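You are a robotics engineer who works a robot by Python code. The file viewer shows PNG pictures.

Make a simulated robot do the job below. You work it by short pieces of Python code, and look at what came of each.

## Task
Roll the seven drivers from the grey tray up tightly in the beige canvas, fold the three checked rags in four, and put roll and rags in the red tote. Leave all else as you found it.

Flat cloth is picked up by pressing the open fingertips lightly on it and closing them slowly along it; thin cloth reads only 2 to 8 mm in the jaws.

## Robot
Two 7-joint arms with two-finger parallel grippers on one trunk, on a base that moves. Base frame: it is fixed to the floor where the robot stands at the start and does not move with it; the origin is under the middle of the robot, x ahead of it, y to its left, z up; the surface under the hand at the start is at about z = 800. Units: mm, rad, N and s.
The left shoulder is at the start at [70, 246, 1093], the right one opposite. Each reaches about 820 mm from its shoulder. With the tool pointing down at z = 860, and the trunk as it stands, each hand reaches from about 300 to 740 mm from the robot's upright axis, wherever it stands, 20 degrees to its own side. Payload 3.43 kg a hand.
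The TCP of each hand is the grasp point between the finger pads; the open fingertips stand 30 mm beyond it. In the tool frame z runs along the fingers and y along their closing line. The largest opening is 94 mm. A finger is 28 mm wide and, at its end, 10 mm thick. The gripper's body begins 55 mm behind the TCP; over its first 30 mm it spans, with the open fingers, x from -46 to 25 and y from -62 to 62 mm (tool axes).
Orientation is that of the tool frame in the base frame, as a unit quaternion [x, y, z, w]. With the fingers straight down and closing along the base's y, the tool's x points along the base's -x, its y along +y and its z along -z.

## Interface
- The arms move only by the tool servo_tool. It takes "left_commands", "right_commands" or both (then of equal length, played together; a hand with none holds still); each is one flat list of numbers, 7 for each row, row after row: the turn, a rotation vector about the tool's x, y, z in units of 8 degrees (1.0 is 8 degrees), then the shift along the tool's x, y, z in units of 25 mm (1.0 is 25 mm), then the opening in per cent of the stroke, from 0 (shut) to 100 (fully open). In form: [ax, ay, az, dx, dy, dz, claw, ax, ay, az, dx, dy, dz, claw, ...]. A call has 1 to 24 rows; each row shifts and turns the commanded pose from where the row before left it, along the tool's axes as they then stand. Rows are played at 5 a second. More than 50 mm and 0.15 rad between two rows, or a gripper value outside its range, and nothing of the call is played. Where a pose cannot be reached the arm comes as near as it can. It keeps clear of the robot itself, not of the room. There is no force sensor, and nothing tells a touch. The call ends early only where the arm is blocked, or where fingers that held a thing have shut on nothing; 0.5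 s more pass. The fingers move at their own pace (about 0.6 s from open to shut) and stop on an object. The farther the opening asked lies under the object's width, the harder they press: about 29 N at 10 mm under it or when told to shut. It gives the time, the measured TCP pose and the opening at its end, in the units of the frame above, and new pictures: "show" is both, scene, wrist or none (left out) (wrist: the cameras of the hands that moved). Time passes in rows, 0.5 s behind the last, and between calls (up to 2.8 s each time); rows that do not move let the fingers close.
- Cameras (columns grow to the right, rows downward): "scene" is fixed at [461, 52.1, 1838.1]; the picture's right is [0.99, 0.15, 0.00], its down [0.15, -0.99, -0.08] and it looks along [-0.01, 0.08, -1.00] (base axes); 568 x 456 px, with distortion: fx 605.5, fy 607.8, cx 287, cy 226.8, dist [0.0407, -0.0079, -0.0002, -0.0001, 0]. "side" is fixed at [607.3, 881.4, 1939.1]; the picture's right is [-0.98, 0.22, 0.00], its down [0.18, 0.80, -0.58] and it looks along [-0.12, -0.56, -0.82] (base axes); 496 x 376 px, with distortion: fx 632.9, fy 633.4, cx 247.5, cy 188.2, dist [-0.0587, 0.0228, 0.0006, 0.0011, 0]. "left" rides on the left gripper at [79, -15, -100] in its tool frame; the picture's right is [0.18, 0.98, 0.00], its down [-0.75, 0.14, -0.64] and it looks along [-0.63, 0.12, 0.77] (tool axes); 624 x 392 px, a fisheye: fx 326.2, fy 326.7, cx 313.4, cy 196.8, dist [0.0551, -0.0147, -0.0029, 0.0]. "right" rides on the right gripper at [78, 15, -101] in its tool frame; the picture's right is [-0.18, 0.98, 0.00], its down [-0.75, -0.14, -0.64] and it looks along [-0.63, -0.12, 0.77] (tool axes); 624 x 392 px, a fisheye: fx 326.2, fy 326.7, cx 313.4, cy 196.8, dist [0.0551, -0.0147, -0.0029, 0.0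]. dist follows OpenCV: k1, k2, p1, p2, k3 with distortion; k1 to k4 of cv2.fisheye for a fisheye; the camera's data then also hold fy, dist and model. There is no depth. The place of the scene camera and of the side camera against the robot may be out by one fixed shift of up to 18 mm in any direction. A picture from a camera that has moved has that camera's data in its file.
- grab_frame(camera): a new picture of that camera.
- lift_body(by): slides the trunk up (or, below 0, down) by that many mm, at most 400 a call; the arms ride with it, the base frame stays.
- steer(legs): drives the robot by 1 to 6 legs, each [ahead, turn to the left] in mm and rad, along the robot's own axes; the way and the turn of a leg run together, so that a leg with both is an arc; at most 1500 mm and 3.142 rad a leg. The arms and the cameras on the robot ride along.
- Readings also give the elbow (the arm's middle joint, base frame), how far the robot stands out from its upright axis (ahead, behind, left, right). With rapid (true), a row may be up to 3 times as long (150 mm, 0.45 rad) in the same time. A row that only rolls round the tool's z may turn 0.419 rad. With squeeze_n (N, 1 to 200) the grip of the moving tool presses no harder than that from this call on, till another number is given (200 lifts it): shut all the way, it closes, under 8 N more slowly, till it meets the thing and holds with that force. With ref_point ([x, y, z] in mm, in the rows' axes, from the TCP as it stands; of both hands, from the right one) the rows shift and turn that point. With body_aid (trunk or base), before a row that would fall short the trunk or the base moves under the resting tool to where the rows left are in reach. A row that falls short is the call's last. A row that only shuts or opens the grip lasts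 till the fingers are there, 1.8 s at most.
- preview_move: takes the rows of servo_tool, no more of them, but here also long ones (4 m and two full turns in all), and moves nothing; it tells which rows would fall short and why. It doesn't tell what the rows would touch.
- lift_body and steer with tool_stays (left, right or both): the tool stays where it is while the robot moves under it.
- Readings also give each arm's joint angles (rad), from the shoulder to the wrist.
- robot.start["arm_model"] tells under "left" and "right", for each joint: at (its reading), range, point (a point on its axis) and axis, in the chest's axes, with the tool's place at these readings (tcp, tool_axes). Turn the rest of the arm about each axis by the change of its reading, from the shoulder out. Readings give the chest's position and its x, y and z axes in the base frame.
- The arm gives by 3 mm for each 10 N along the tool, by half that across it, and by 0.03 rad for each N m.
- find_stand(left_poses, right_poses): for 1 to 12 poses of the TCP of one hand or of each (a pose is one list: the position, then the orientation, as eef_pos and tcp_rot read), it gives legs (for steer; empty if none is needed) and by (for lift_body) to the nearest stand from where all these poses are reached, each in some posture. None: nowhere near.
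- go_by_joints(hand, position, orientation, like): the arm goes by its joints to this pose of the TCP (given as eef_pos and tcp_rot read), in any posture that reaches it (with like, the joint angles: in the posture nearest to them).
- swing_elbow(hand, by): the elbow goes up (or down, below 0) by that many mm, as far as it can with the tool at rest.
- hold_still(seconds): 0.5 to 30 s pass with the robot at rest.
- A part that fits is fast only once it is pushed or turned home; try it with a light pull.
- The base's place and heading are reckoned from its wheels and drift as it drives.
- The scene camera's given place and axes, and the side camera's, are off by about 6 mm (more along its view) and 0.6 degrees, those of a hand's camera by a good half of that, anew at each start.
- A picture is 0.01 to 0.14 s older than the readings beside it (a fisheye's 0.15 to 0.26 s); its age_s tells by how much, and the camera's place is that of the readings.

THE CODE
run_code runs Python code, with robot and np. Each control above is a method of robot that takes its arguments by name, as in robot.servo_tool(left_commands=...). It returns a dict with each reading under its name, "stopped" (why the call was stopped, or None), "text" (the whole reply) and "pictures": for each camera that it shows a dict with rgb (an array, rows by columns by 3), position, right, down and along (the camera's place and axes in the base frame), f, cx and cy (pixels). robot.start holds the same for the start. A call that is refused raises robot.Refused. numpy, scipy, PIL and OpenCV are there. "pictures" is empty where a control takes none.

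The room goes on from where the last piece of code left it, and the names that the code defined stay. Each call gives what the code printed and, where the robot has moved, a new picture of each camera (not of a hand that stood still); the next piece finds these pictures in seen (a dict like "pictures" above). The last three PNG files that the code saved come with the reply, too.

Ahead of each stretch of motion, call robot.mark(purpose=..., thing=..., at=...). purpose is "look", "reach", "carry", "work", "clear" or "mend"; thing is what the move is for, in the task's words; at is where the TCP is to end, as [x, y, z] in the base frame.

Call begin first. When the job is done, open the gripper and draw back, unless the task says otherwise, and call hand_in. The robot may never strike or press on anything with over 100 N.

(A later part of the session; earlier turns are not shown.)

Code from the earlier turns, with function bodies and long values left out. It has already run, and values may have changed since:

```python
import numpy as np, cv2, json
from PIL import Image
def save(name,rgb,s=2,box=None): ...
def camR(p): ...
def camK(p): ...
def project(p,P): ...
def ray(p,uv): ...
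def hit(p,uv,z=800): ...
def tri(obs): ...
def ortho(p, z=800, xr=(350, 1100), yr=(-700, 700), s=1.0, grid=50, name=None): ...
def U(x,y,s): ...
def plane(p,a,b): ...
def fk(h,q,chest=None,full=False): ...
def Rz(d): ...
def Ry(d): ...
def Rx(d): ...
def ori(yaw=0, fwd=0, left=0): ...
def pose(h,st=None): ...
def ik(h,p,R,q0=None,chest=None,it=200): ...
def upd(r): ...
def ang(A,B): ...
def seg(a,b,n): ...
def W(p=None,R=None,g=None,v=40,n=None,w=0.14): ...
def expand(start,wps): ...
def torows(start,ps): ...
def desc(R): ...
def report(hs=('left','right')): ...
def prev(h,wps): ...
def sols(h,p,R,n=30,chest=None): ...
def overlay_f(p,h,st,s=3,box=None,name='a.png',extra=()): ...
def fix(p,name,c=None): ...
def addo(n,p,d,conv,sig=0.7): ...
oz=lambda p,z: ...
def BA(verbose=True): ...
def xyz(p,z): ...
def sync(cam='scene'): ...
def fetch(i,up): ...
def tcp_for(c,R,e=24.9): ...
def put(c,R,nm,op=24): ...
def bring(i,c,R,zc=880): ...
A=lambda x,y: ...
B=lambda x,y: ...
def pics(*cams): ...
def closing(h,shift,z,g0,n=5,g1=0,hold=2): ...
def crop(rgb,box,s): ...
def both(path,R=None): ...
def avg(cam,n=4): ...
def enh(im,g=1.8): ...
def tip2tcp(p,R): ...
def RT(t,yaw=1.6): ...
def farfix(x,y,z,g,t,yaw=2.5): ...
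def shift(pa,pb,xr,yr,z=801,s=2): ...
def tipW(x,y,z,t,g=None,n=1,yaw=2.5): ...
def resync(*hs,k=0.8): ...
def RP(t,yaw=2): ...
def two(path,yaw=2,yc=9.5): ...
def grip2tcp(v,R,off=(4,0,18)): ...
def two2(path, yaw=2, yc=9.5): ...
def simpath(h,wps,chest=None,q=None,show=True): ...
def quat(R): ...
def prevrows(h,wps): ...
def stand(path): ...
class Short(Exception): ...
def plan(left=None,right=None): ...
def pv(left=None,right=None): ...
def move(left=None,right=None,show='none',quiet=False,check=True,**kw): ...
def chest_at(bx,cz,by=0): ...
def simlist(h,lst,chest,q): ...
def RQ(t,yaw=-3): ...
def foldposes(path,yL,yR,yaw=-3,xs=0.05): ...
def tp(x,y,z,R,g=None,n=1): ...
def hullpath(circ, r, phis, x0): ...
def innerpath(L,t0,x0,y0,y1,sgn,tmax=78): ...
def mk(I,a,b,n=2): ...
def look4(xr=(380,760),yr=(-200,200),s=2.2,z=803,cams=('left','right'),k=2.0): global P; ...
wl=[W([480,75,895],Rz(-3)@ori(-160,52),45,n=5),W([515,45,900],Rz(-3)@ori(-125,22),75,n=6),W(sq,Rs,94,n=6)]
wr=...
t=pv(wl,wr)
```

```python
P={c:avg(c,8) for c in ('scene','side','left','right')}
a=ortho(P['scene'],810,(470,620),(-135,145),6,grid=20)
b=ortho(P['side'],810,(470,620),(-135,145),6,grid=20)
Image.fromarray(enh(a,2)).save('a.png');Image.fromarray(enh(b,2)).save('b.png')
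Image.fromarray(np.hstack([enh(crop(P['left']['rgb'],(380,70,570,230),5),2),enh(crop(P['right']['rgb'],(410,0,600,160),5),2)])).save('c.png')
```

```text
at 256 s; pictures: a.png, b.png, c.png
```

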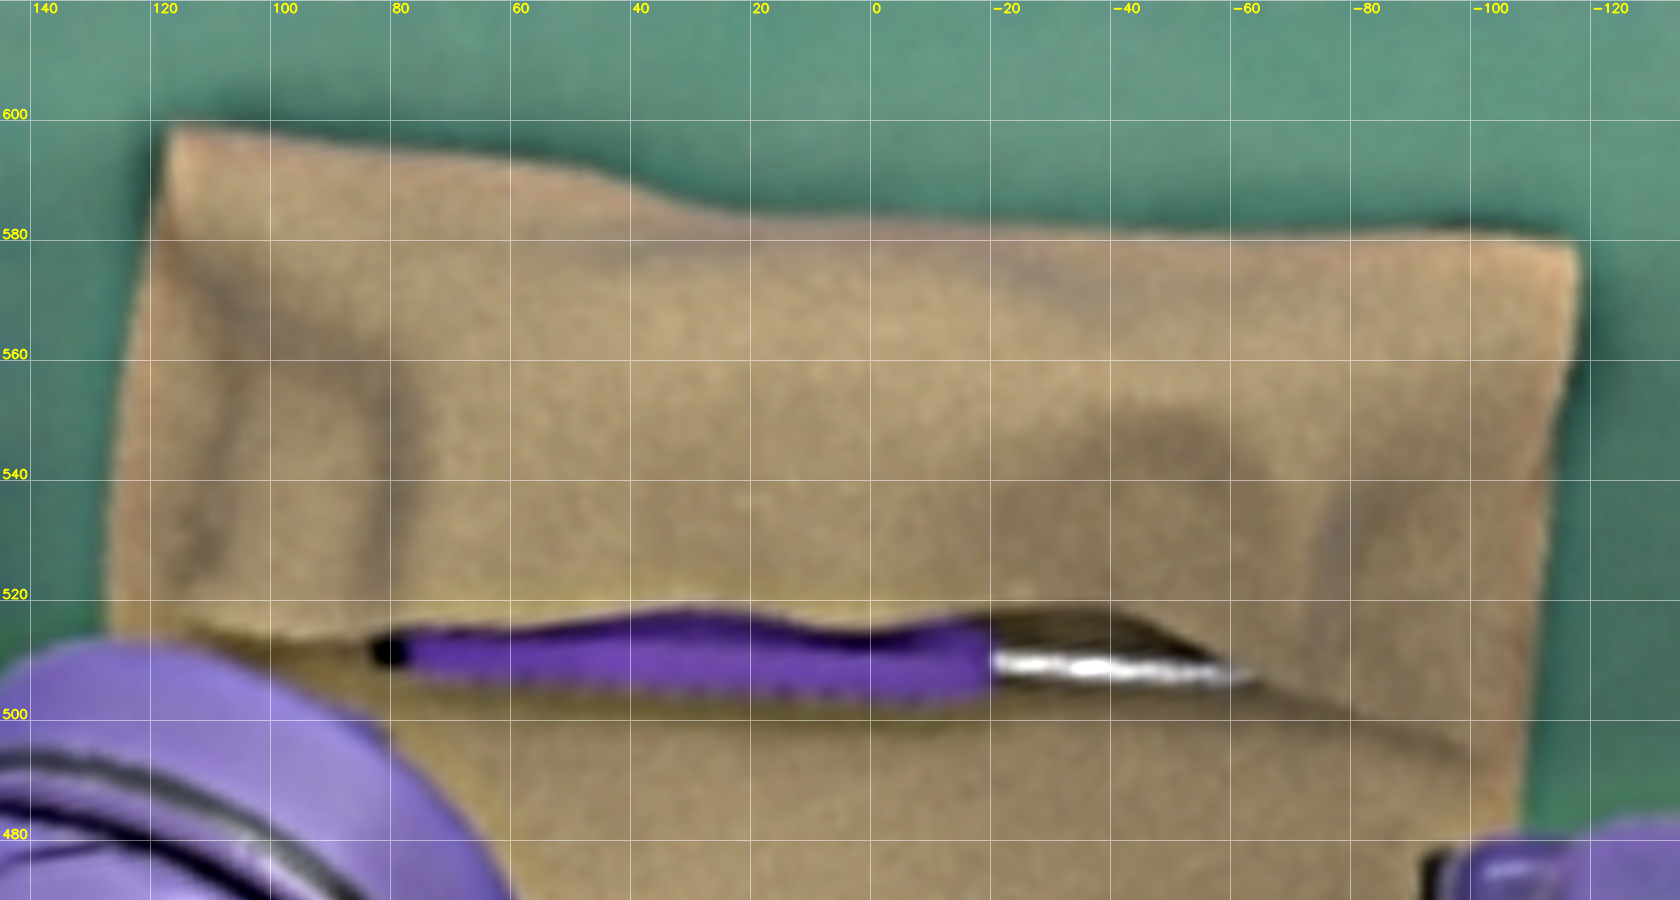

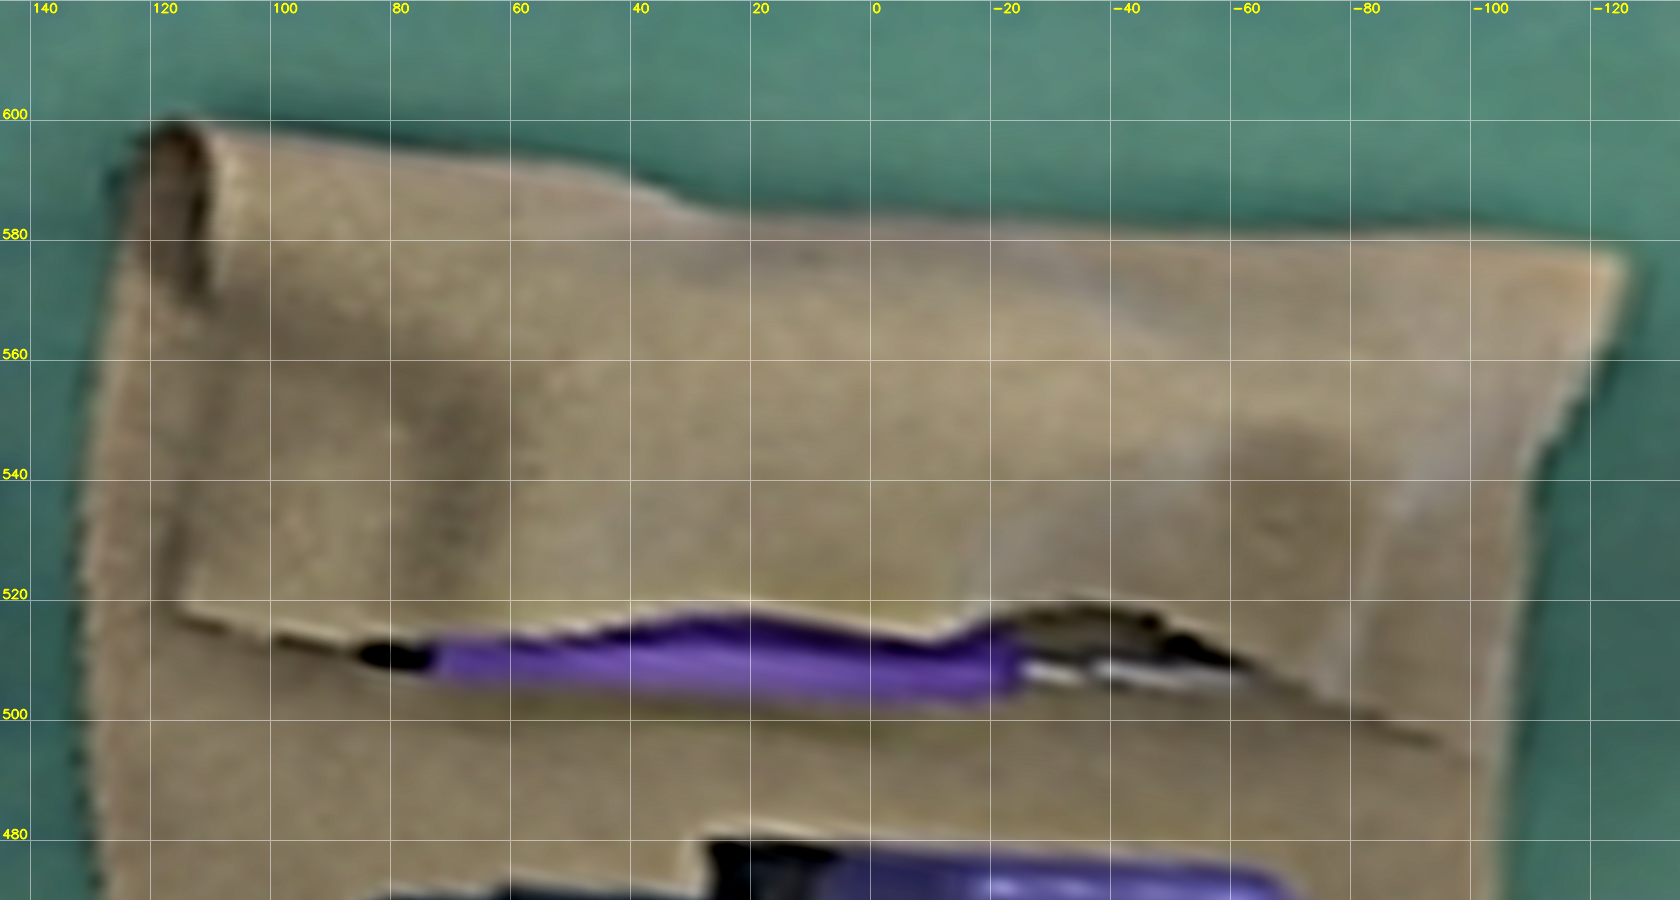

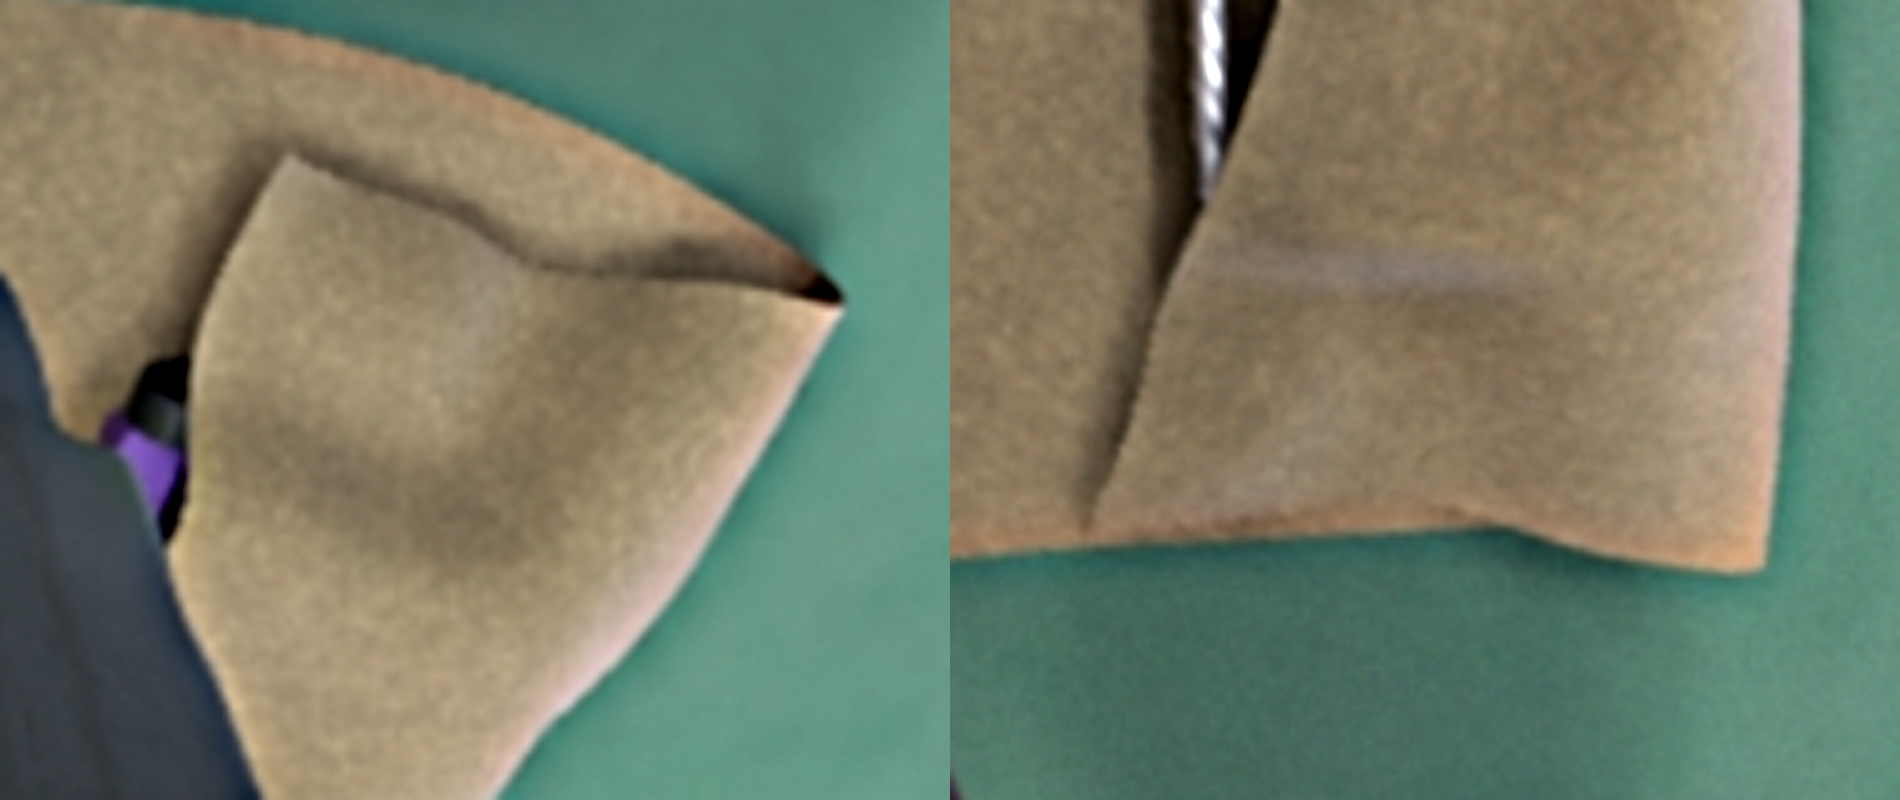

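```python
Rs=RT(0,-3)
def nf(x,z,g=94,y=14,n=1,t=0):  # near finger's inner edge at x,z
    R=RT(t,-3);c=R[:,1] if R[0,1]>0 else -R[:,1]
    return W(tip2tcp(np.array([x,y,z])+g/2*c,R),R,g,n=n)
robot.mark(purpose='mend',thing='far flap of the canvas, opened again to restack the purple driver',at=[600,12,864])
wl=[W([500,60,884],RT(0,-3),80,n=3),nf(503,838,n=3),nf(505,819.3,n=2),nf(515,819.3,n=2),nf(523,822),nf(531,827),nf(539,833.5),nf(552,834.5,n=2)]
wr=[W([440,-135,884],RT(-3,-3),30,n=4)]
r=move(left=wl,right=wr,show='none')
look4(cams=('left',))
```

```text
rows 15 t 259.8
left pos [598.4  12.5 865.2] err [-0.5  1.   0.7] angerr 0.006 gap 93.8 q [1.285, 0.349, 1.456, 1.599, -1.361, -1.646, 0.168] elbow [481.0, 318.0, 1130.0]
right pos [ 440.3 -134.4  884.1] err [0.3 0.6 0.1] angerr 0.004 gap 30.2 q [1.335, 0.911, 1.292, 2.354, 0.702, 1.616, -0.496] elbow [404.0, -457.0, 1158.0]
at 260 s; pictures: scene, right, left, side, a.png, l.png
```

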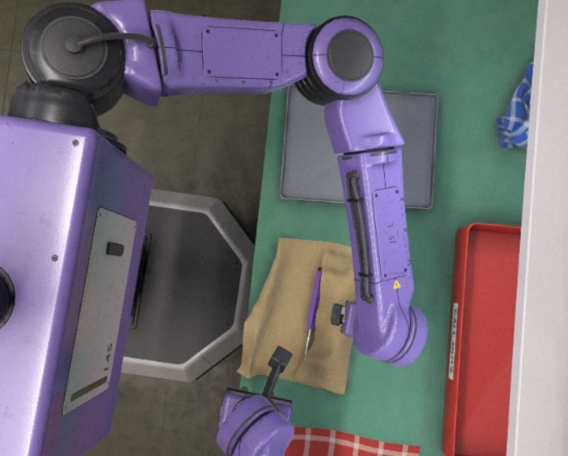

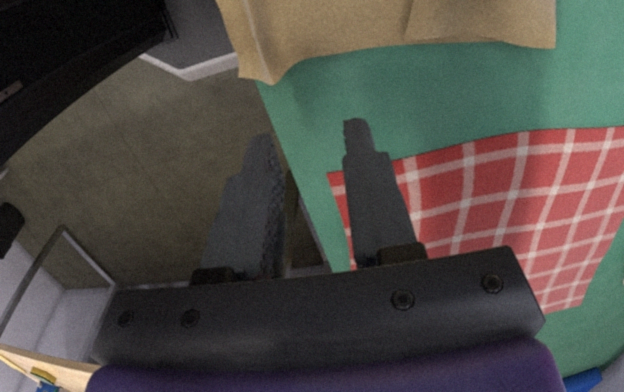

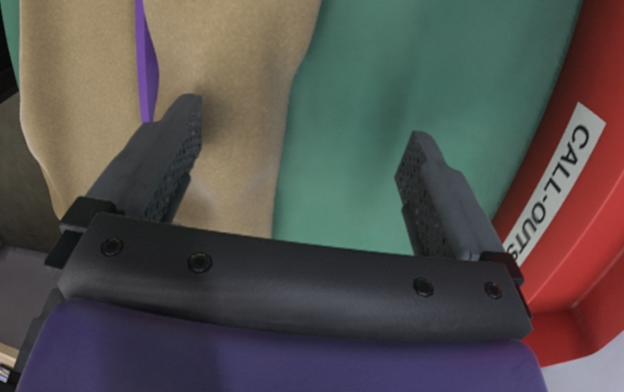

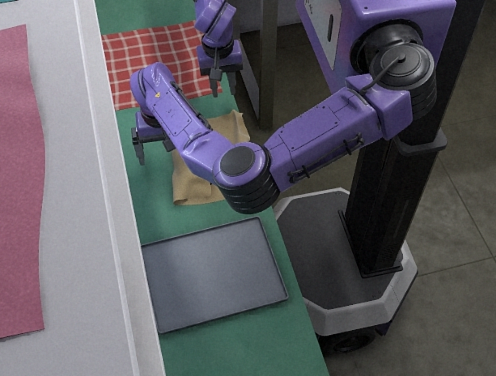

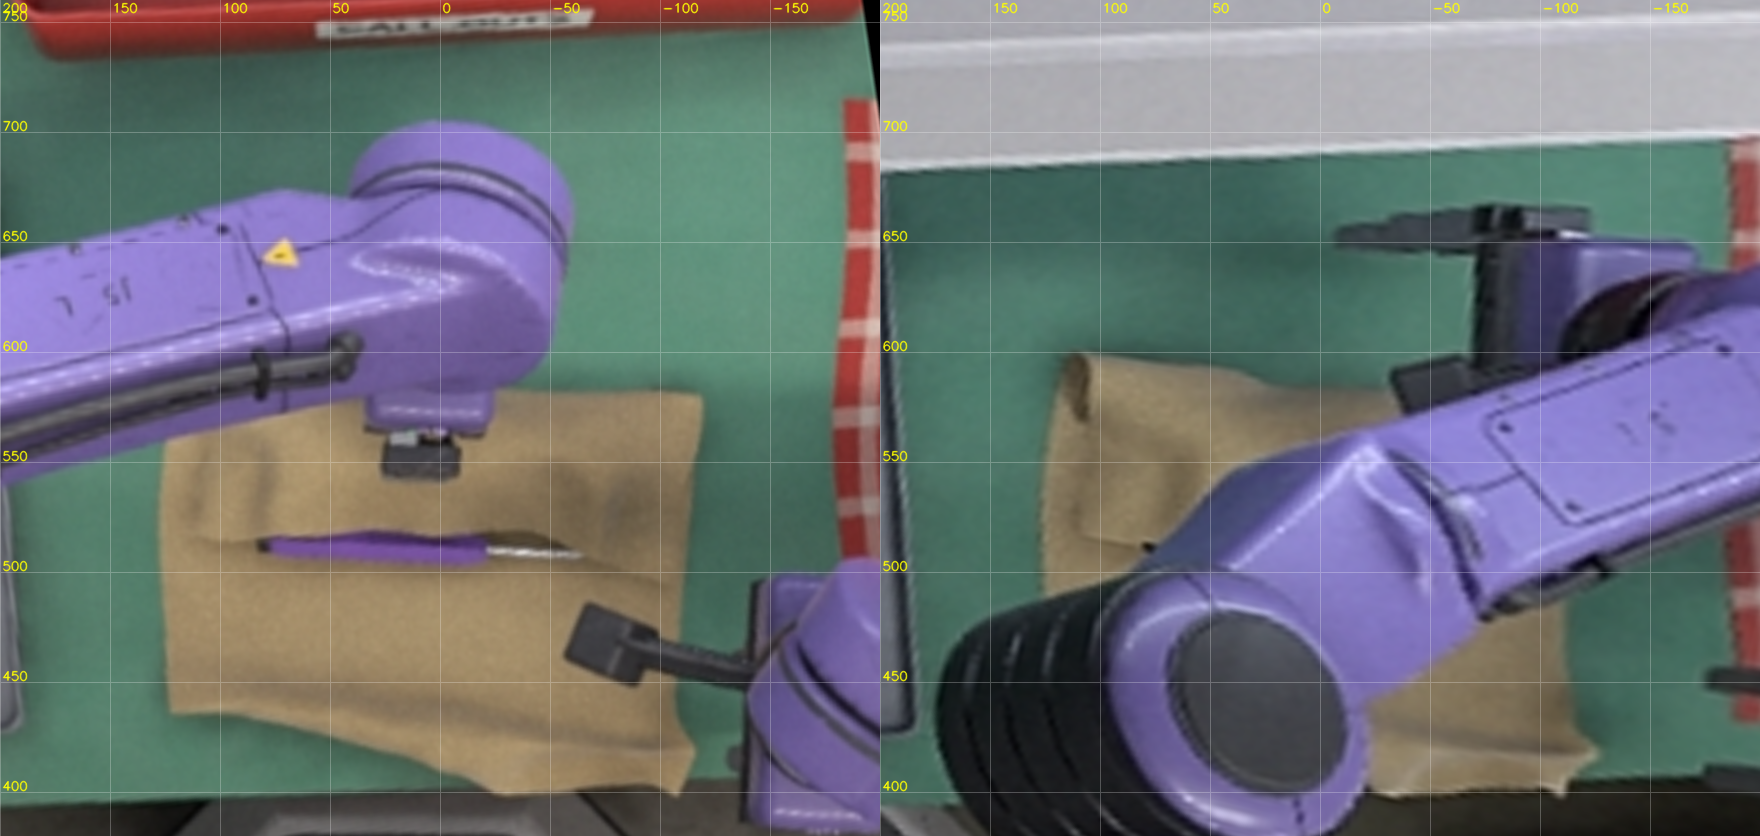

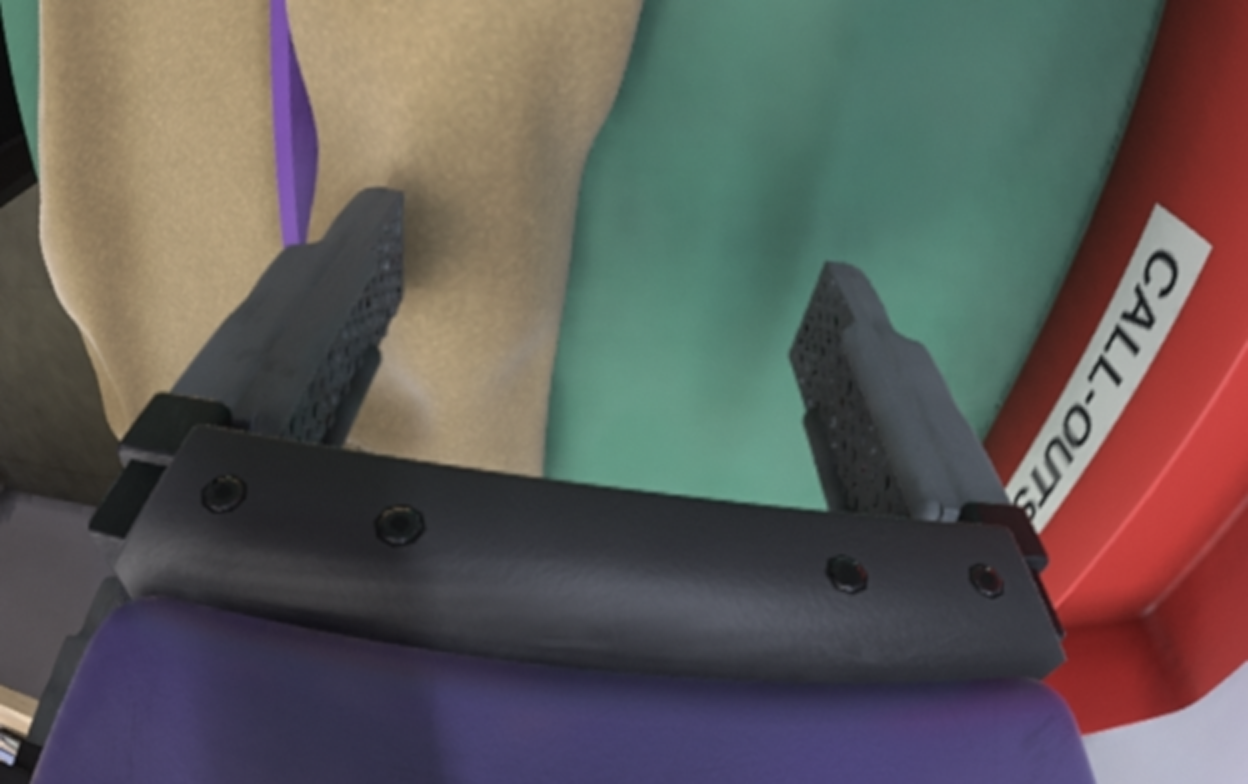

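```python
def pinchW(nx,ny,z,g,yaw,n=1,t=0):  # near finger's inner edge at (nx,ny,z), closing line turned by yaw
    R=RT(t,yaw);c=R[:,1] if R[0,1]>0 else -R[:,1]
    return W(tip2tcp(np.array([nx,ny,z])+g/2*c,R),R,g,n=n)
robot.mark(purpose='mend',thing='far flap of the canvas, opened again to restack the purple driver',at=[512,-99,832])
wl=[W([580,45,876],RT(0,0),70,n=2),pinchW(506,100,838,48,8,n=3),pinchW(506,100,822,48,8,n=2)]
wr=[W([470,-120,878],RT(0,-10),44,n=2),pinchW(489,-91,836,48,-20,n=3),pinchW(489,-91,818,48,-20,n=2)]
r=move(left=wl,right=wr,show='none')
P={c:avg(c,4) for c in ('scene','side','left','right')}
Image.fromarray(enh(P['left']['rgb'],1.6)).resize((1560,980),Image.BICUBIC).save('l.png')
Image.fromarray(enh(P['right']['rgb'],1.6)).resize((1560,980),Image.BICUBIC).save('r.png')
```

```text
rows 7 t 261.7
left pos [529.5 104.  853.1] err [-0.3  0.7  1.1] angerr 0.005 gap 47.7 q [1.257, 0.714, 1.388, 2.011, -1.496, -1.585, 0.401] elbow [436.0, 414.0, 1134.0]
right pos [512.4 -98.3 848.3] err [0.8 0.9 0.3] angerr 0.007 gap 48.3 q [1.232, 0.71, 1.381, 2.047, 0.667, 1.595, -0.276] elbow [435.0, -413.0, 1128.0]
at 262 s; pictures: scene, right, left, side, l.png, r.png
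```

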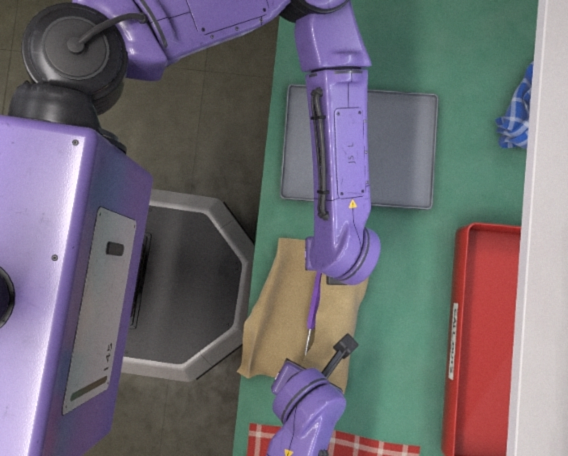

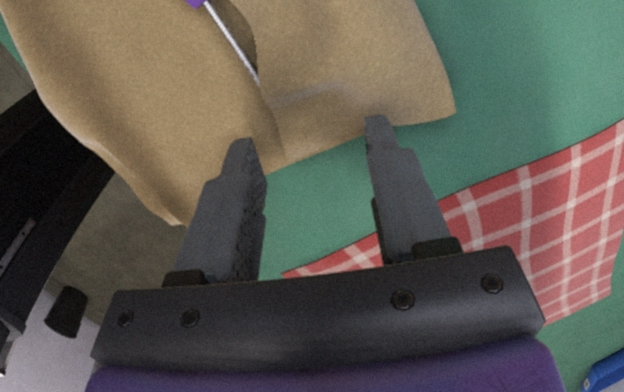

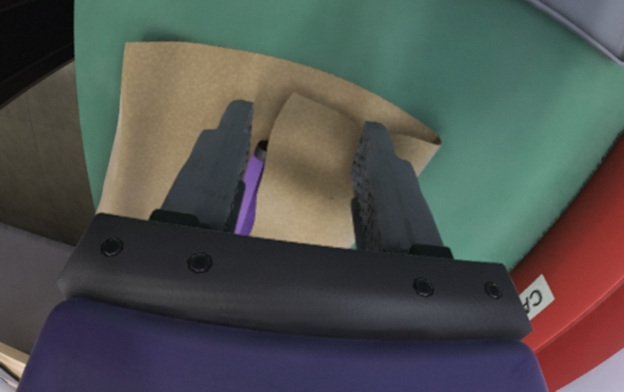

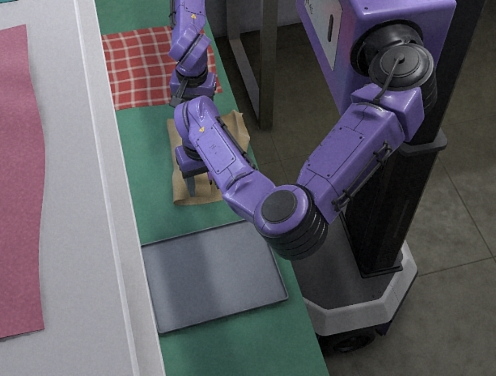

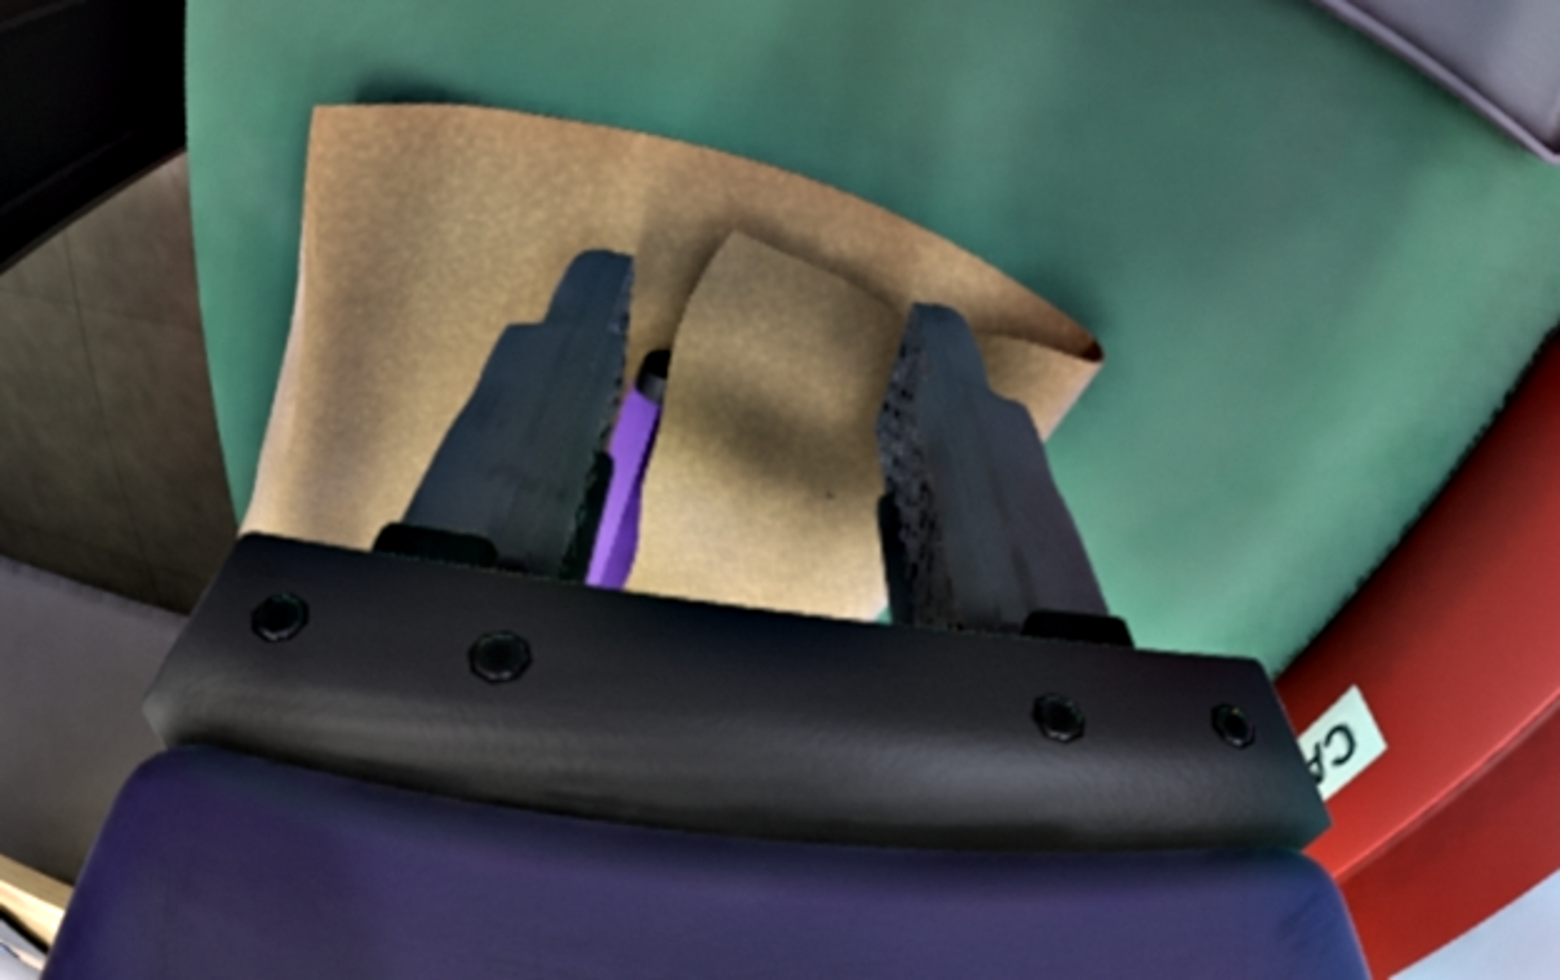

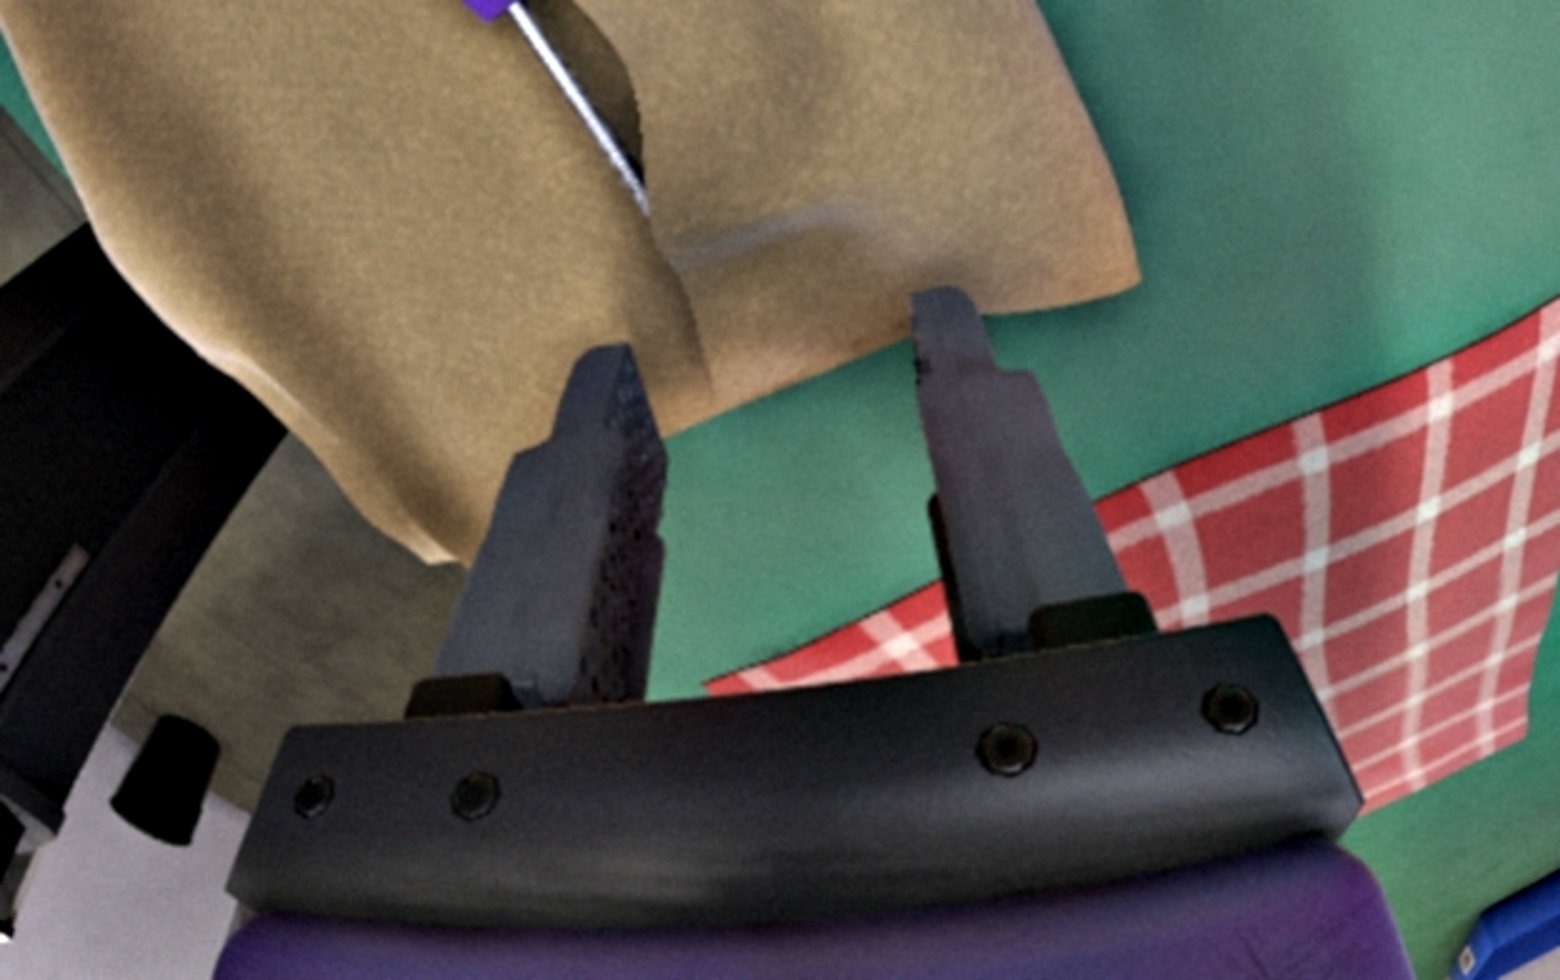

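```python
def ffW(fx,fy,z,g,yaw,t=0,n=1):  # far finger's inner edge fixed
    R=RT(t,yaw);c=R[:,1] if R[0,1]>0 else -R[:,1]
    return W(tip2tcp(np.array([fx,fy,z])-g/2*c,R),R,g,n=n)
fl=np.array([506,100])+48*np.array([np.cos(np.radians(8)),np.sin(np.radians(8))])
fr=np.array([489,-91])+48*np.array([np.cos(np.radians(-20)),np.sin(np.radians(-20))])
print(fl,fr)
def seq(f,yaw,z0,t):
    w=[ffW(*f,z0+5,48,yaw,t,2),ffW(*f,z0,48,yaw,t,2)]
    for k,g in enumerate(np.linspace(43,0,10)): w.append(ffW(*f,z0+max(0,k-3)*0.25,g,yaw,t))
    return w+[W(n=1)]
r=move(left=seq(fl,8,800.5,-3.5),right=seq(fr,-20,800.8,-1.8),show='none')
P={c:avg(c,4) for c in ('scene','side','left','right')}
Image.fromarray(enh(P['left']['rgb'],1.6)).resize((1560,980),Image.BICUBIC).save('l.png')
Image.fromarray(enh(P['right']['rgb'],1.6)).resize((1560,980),Image.BICUBIC).save('r.png')
```

```text
[553.5328673  106.68030885] [ 534.1052458  -107.41696688]
rows 15 t 264.9
left pos [555.2 107.7 832.8] err [-0.1  0.8  0.9] angerr 0.003 gap 1.9 q [1.227, 0.672, 1.405, 1.848, -1.429, -1.548, 0.26] elbow [441.0, 404.0, 1125.0]
right pos [ 535.4 -107.4  832.7] err [0.4 0.3 0.4] angerr 0.005 gap 1.9 q [1.216, 0.707, 1.388, 1.943, 0.735, 1.538, -0.36] elbow [434.0, -412.0, 1124.0]
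at 265 s; pictures: scene, right, left, side, l.png, r.png
```

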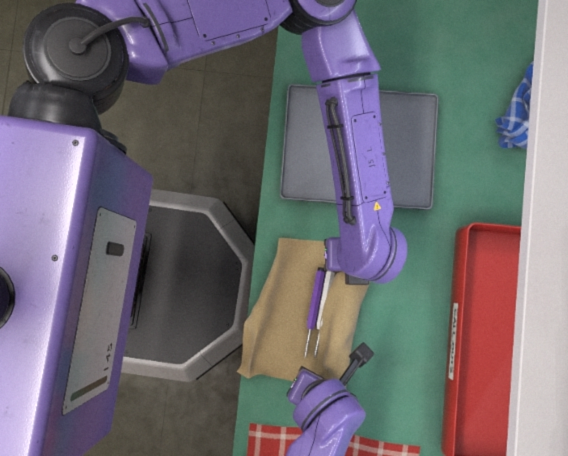

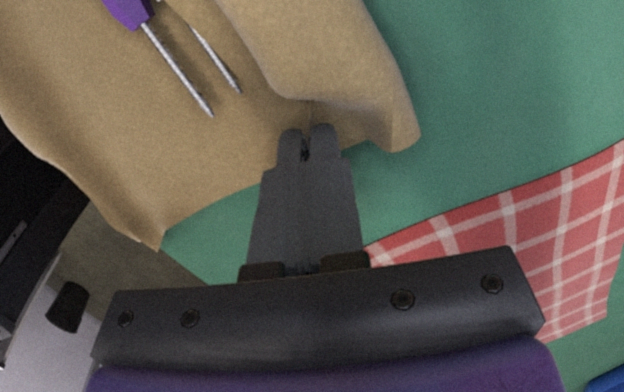

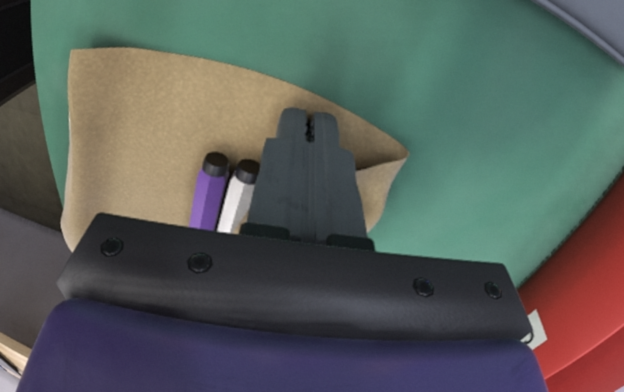

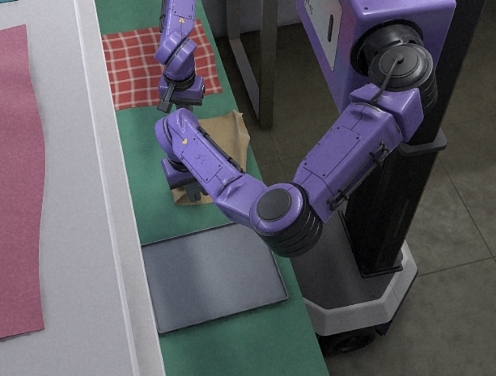

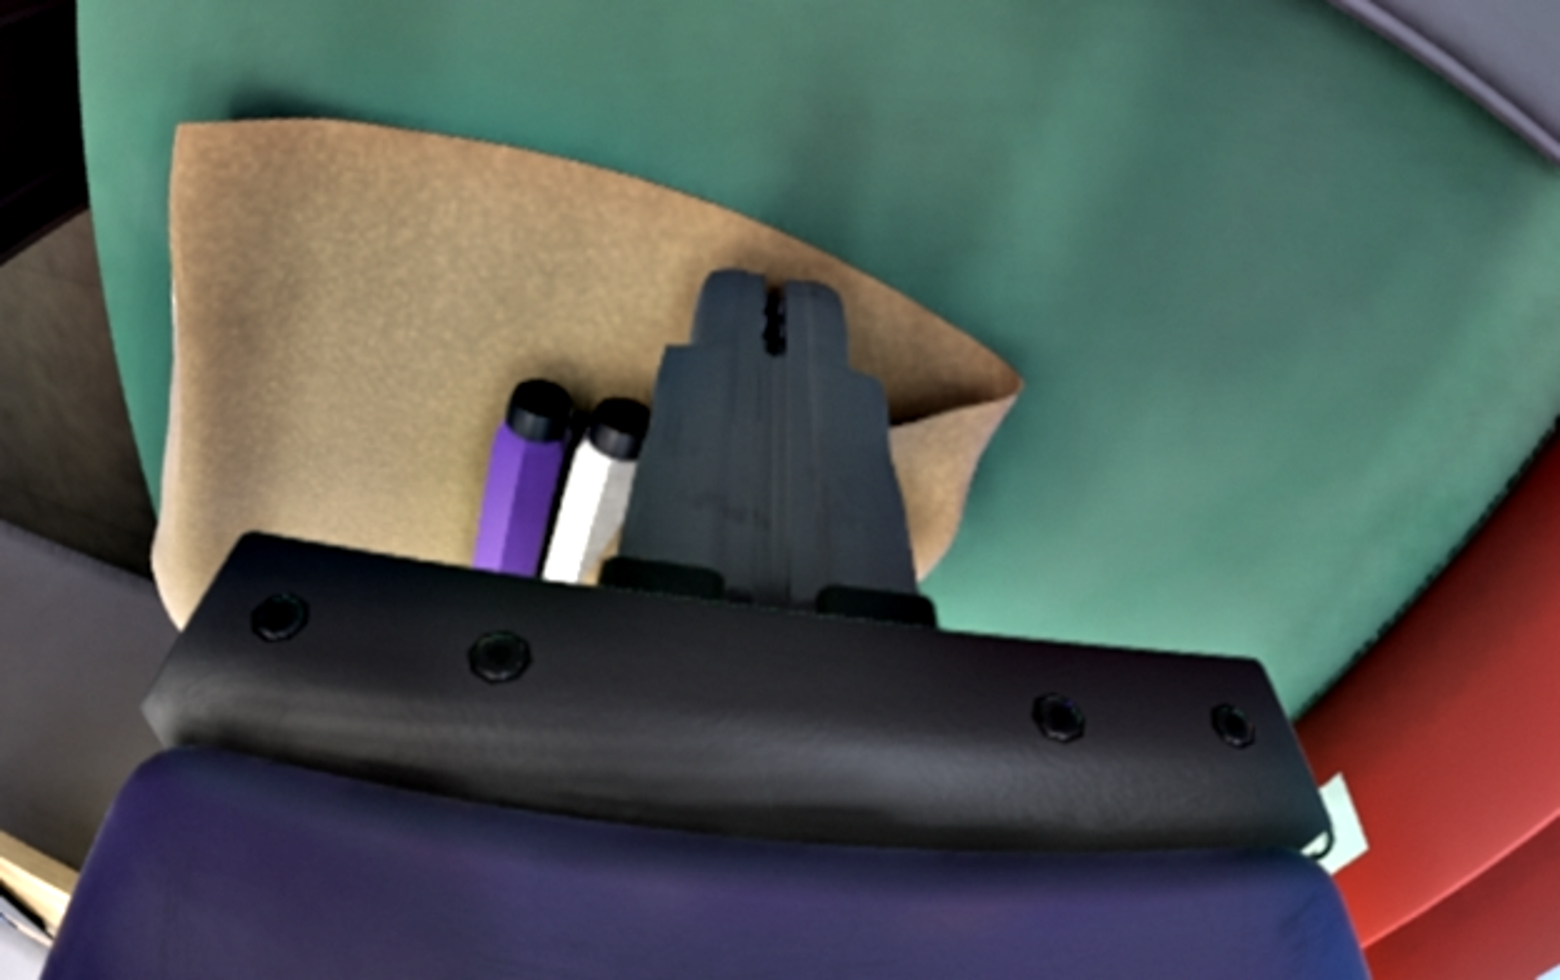

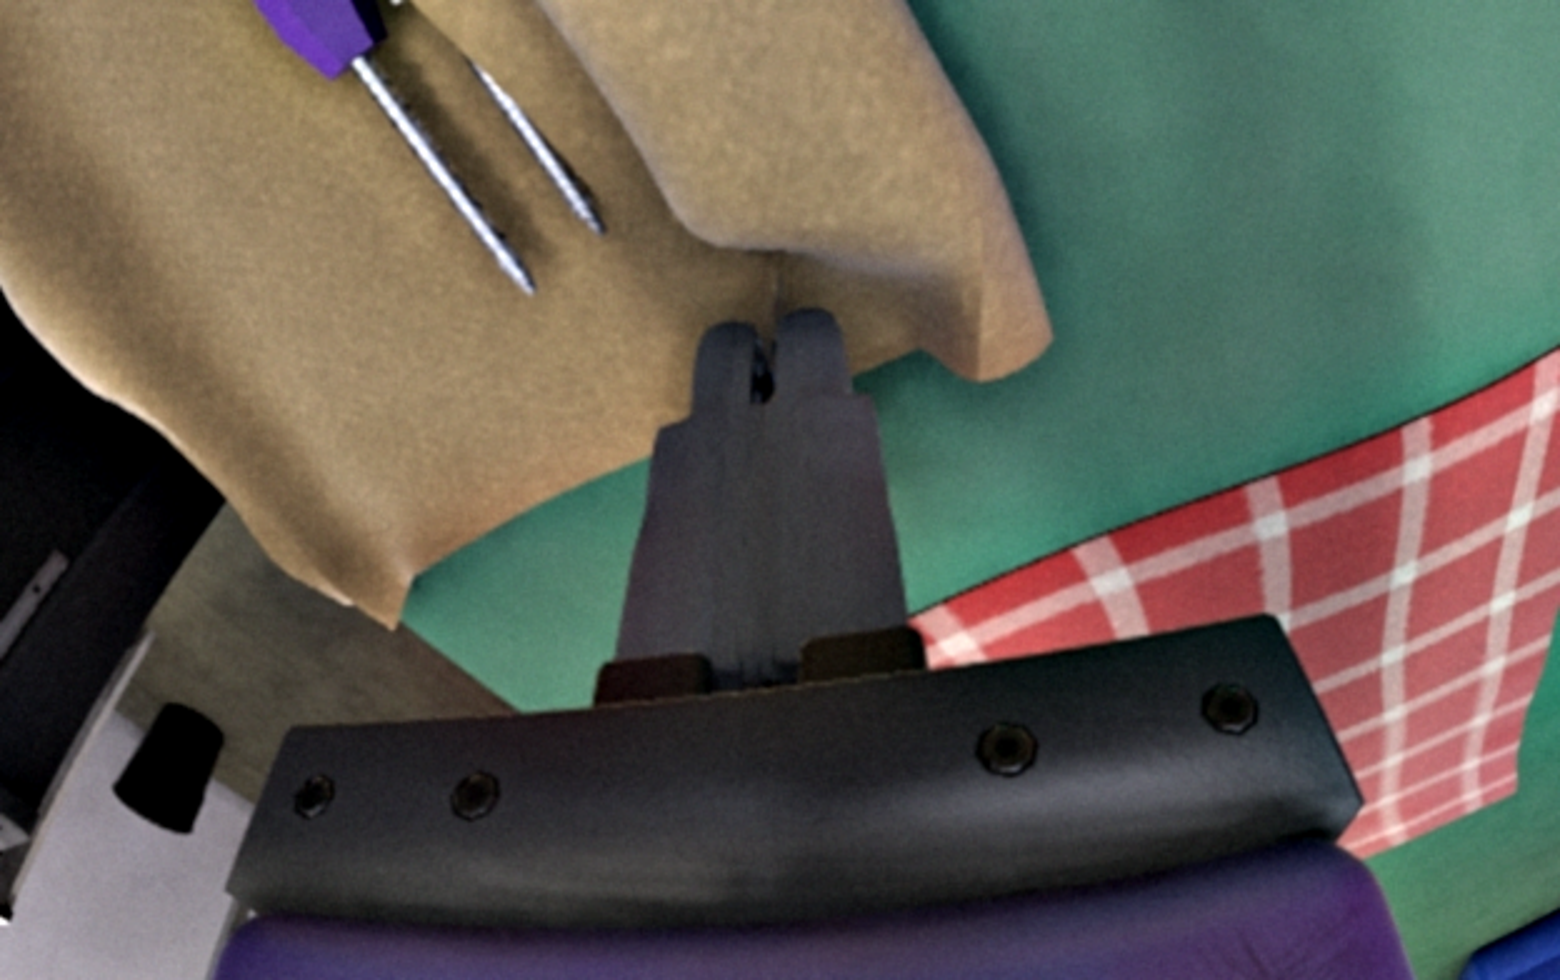

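```python
def tq(x,y,z,yaw,t=0,g=None,n=1):
    R=RT(t,yaw);return W(tip2tcp([x,y,z],R),R,g,n=n)
robot.mark(purpose='mend',thing='far flap of the canvas, opened again to restack the purple driver',at=[635,-106,832])
wl=[tq(557,106,822,6,-3,n=2),tq(566,104,842,3,-3,n=2),tq(586,103,852,0,-5,n=2),tq(612,102,843,-3,-10,n=2),tq(630,101,812,-3,-14,n=3)]
wr=[tq(539,-107,820,-16,-2,n=2),tq(552,-107,839,-11,-3,n=2),tq(574,-107,848,-7,-6,n=2),tq(600,-107,840,-4,-12,n=2),tq(618,-107,812,-3,-18,n=3)]
r=move(left=wl,right=wr,show='none')
look4(xr=(400,720),yr=(-160,160),s=2.8)
```

```text
rows 11 t 267.7
left pos [636.7 101.6 841.7] err [-0.5  1.   0.6] angerr 0.006 gap 1.9 q [1.258, 0.436, 1.475, 1.34, -1.08, -1.735, -0.18] elbow [472.0, 342.0, 1126.0]
right pos [ 628.  -107.5  840.8] err [ 0.7 -0.   0.3] angerr 0.009 gap 1.9 q [1.314, 0.45, 1.386, 1.332, 1.155, 1.686, -1.161] elbow [475.0, -346.0, 1138.0]
at 268 s; pictures: scene, right, left, side, a.png, l.png, r.png
```

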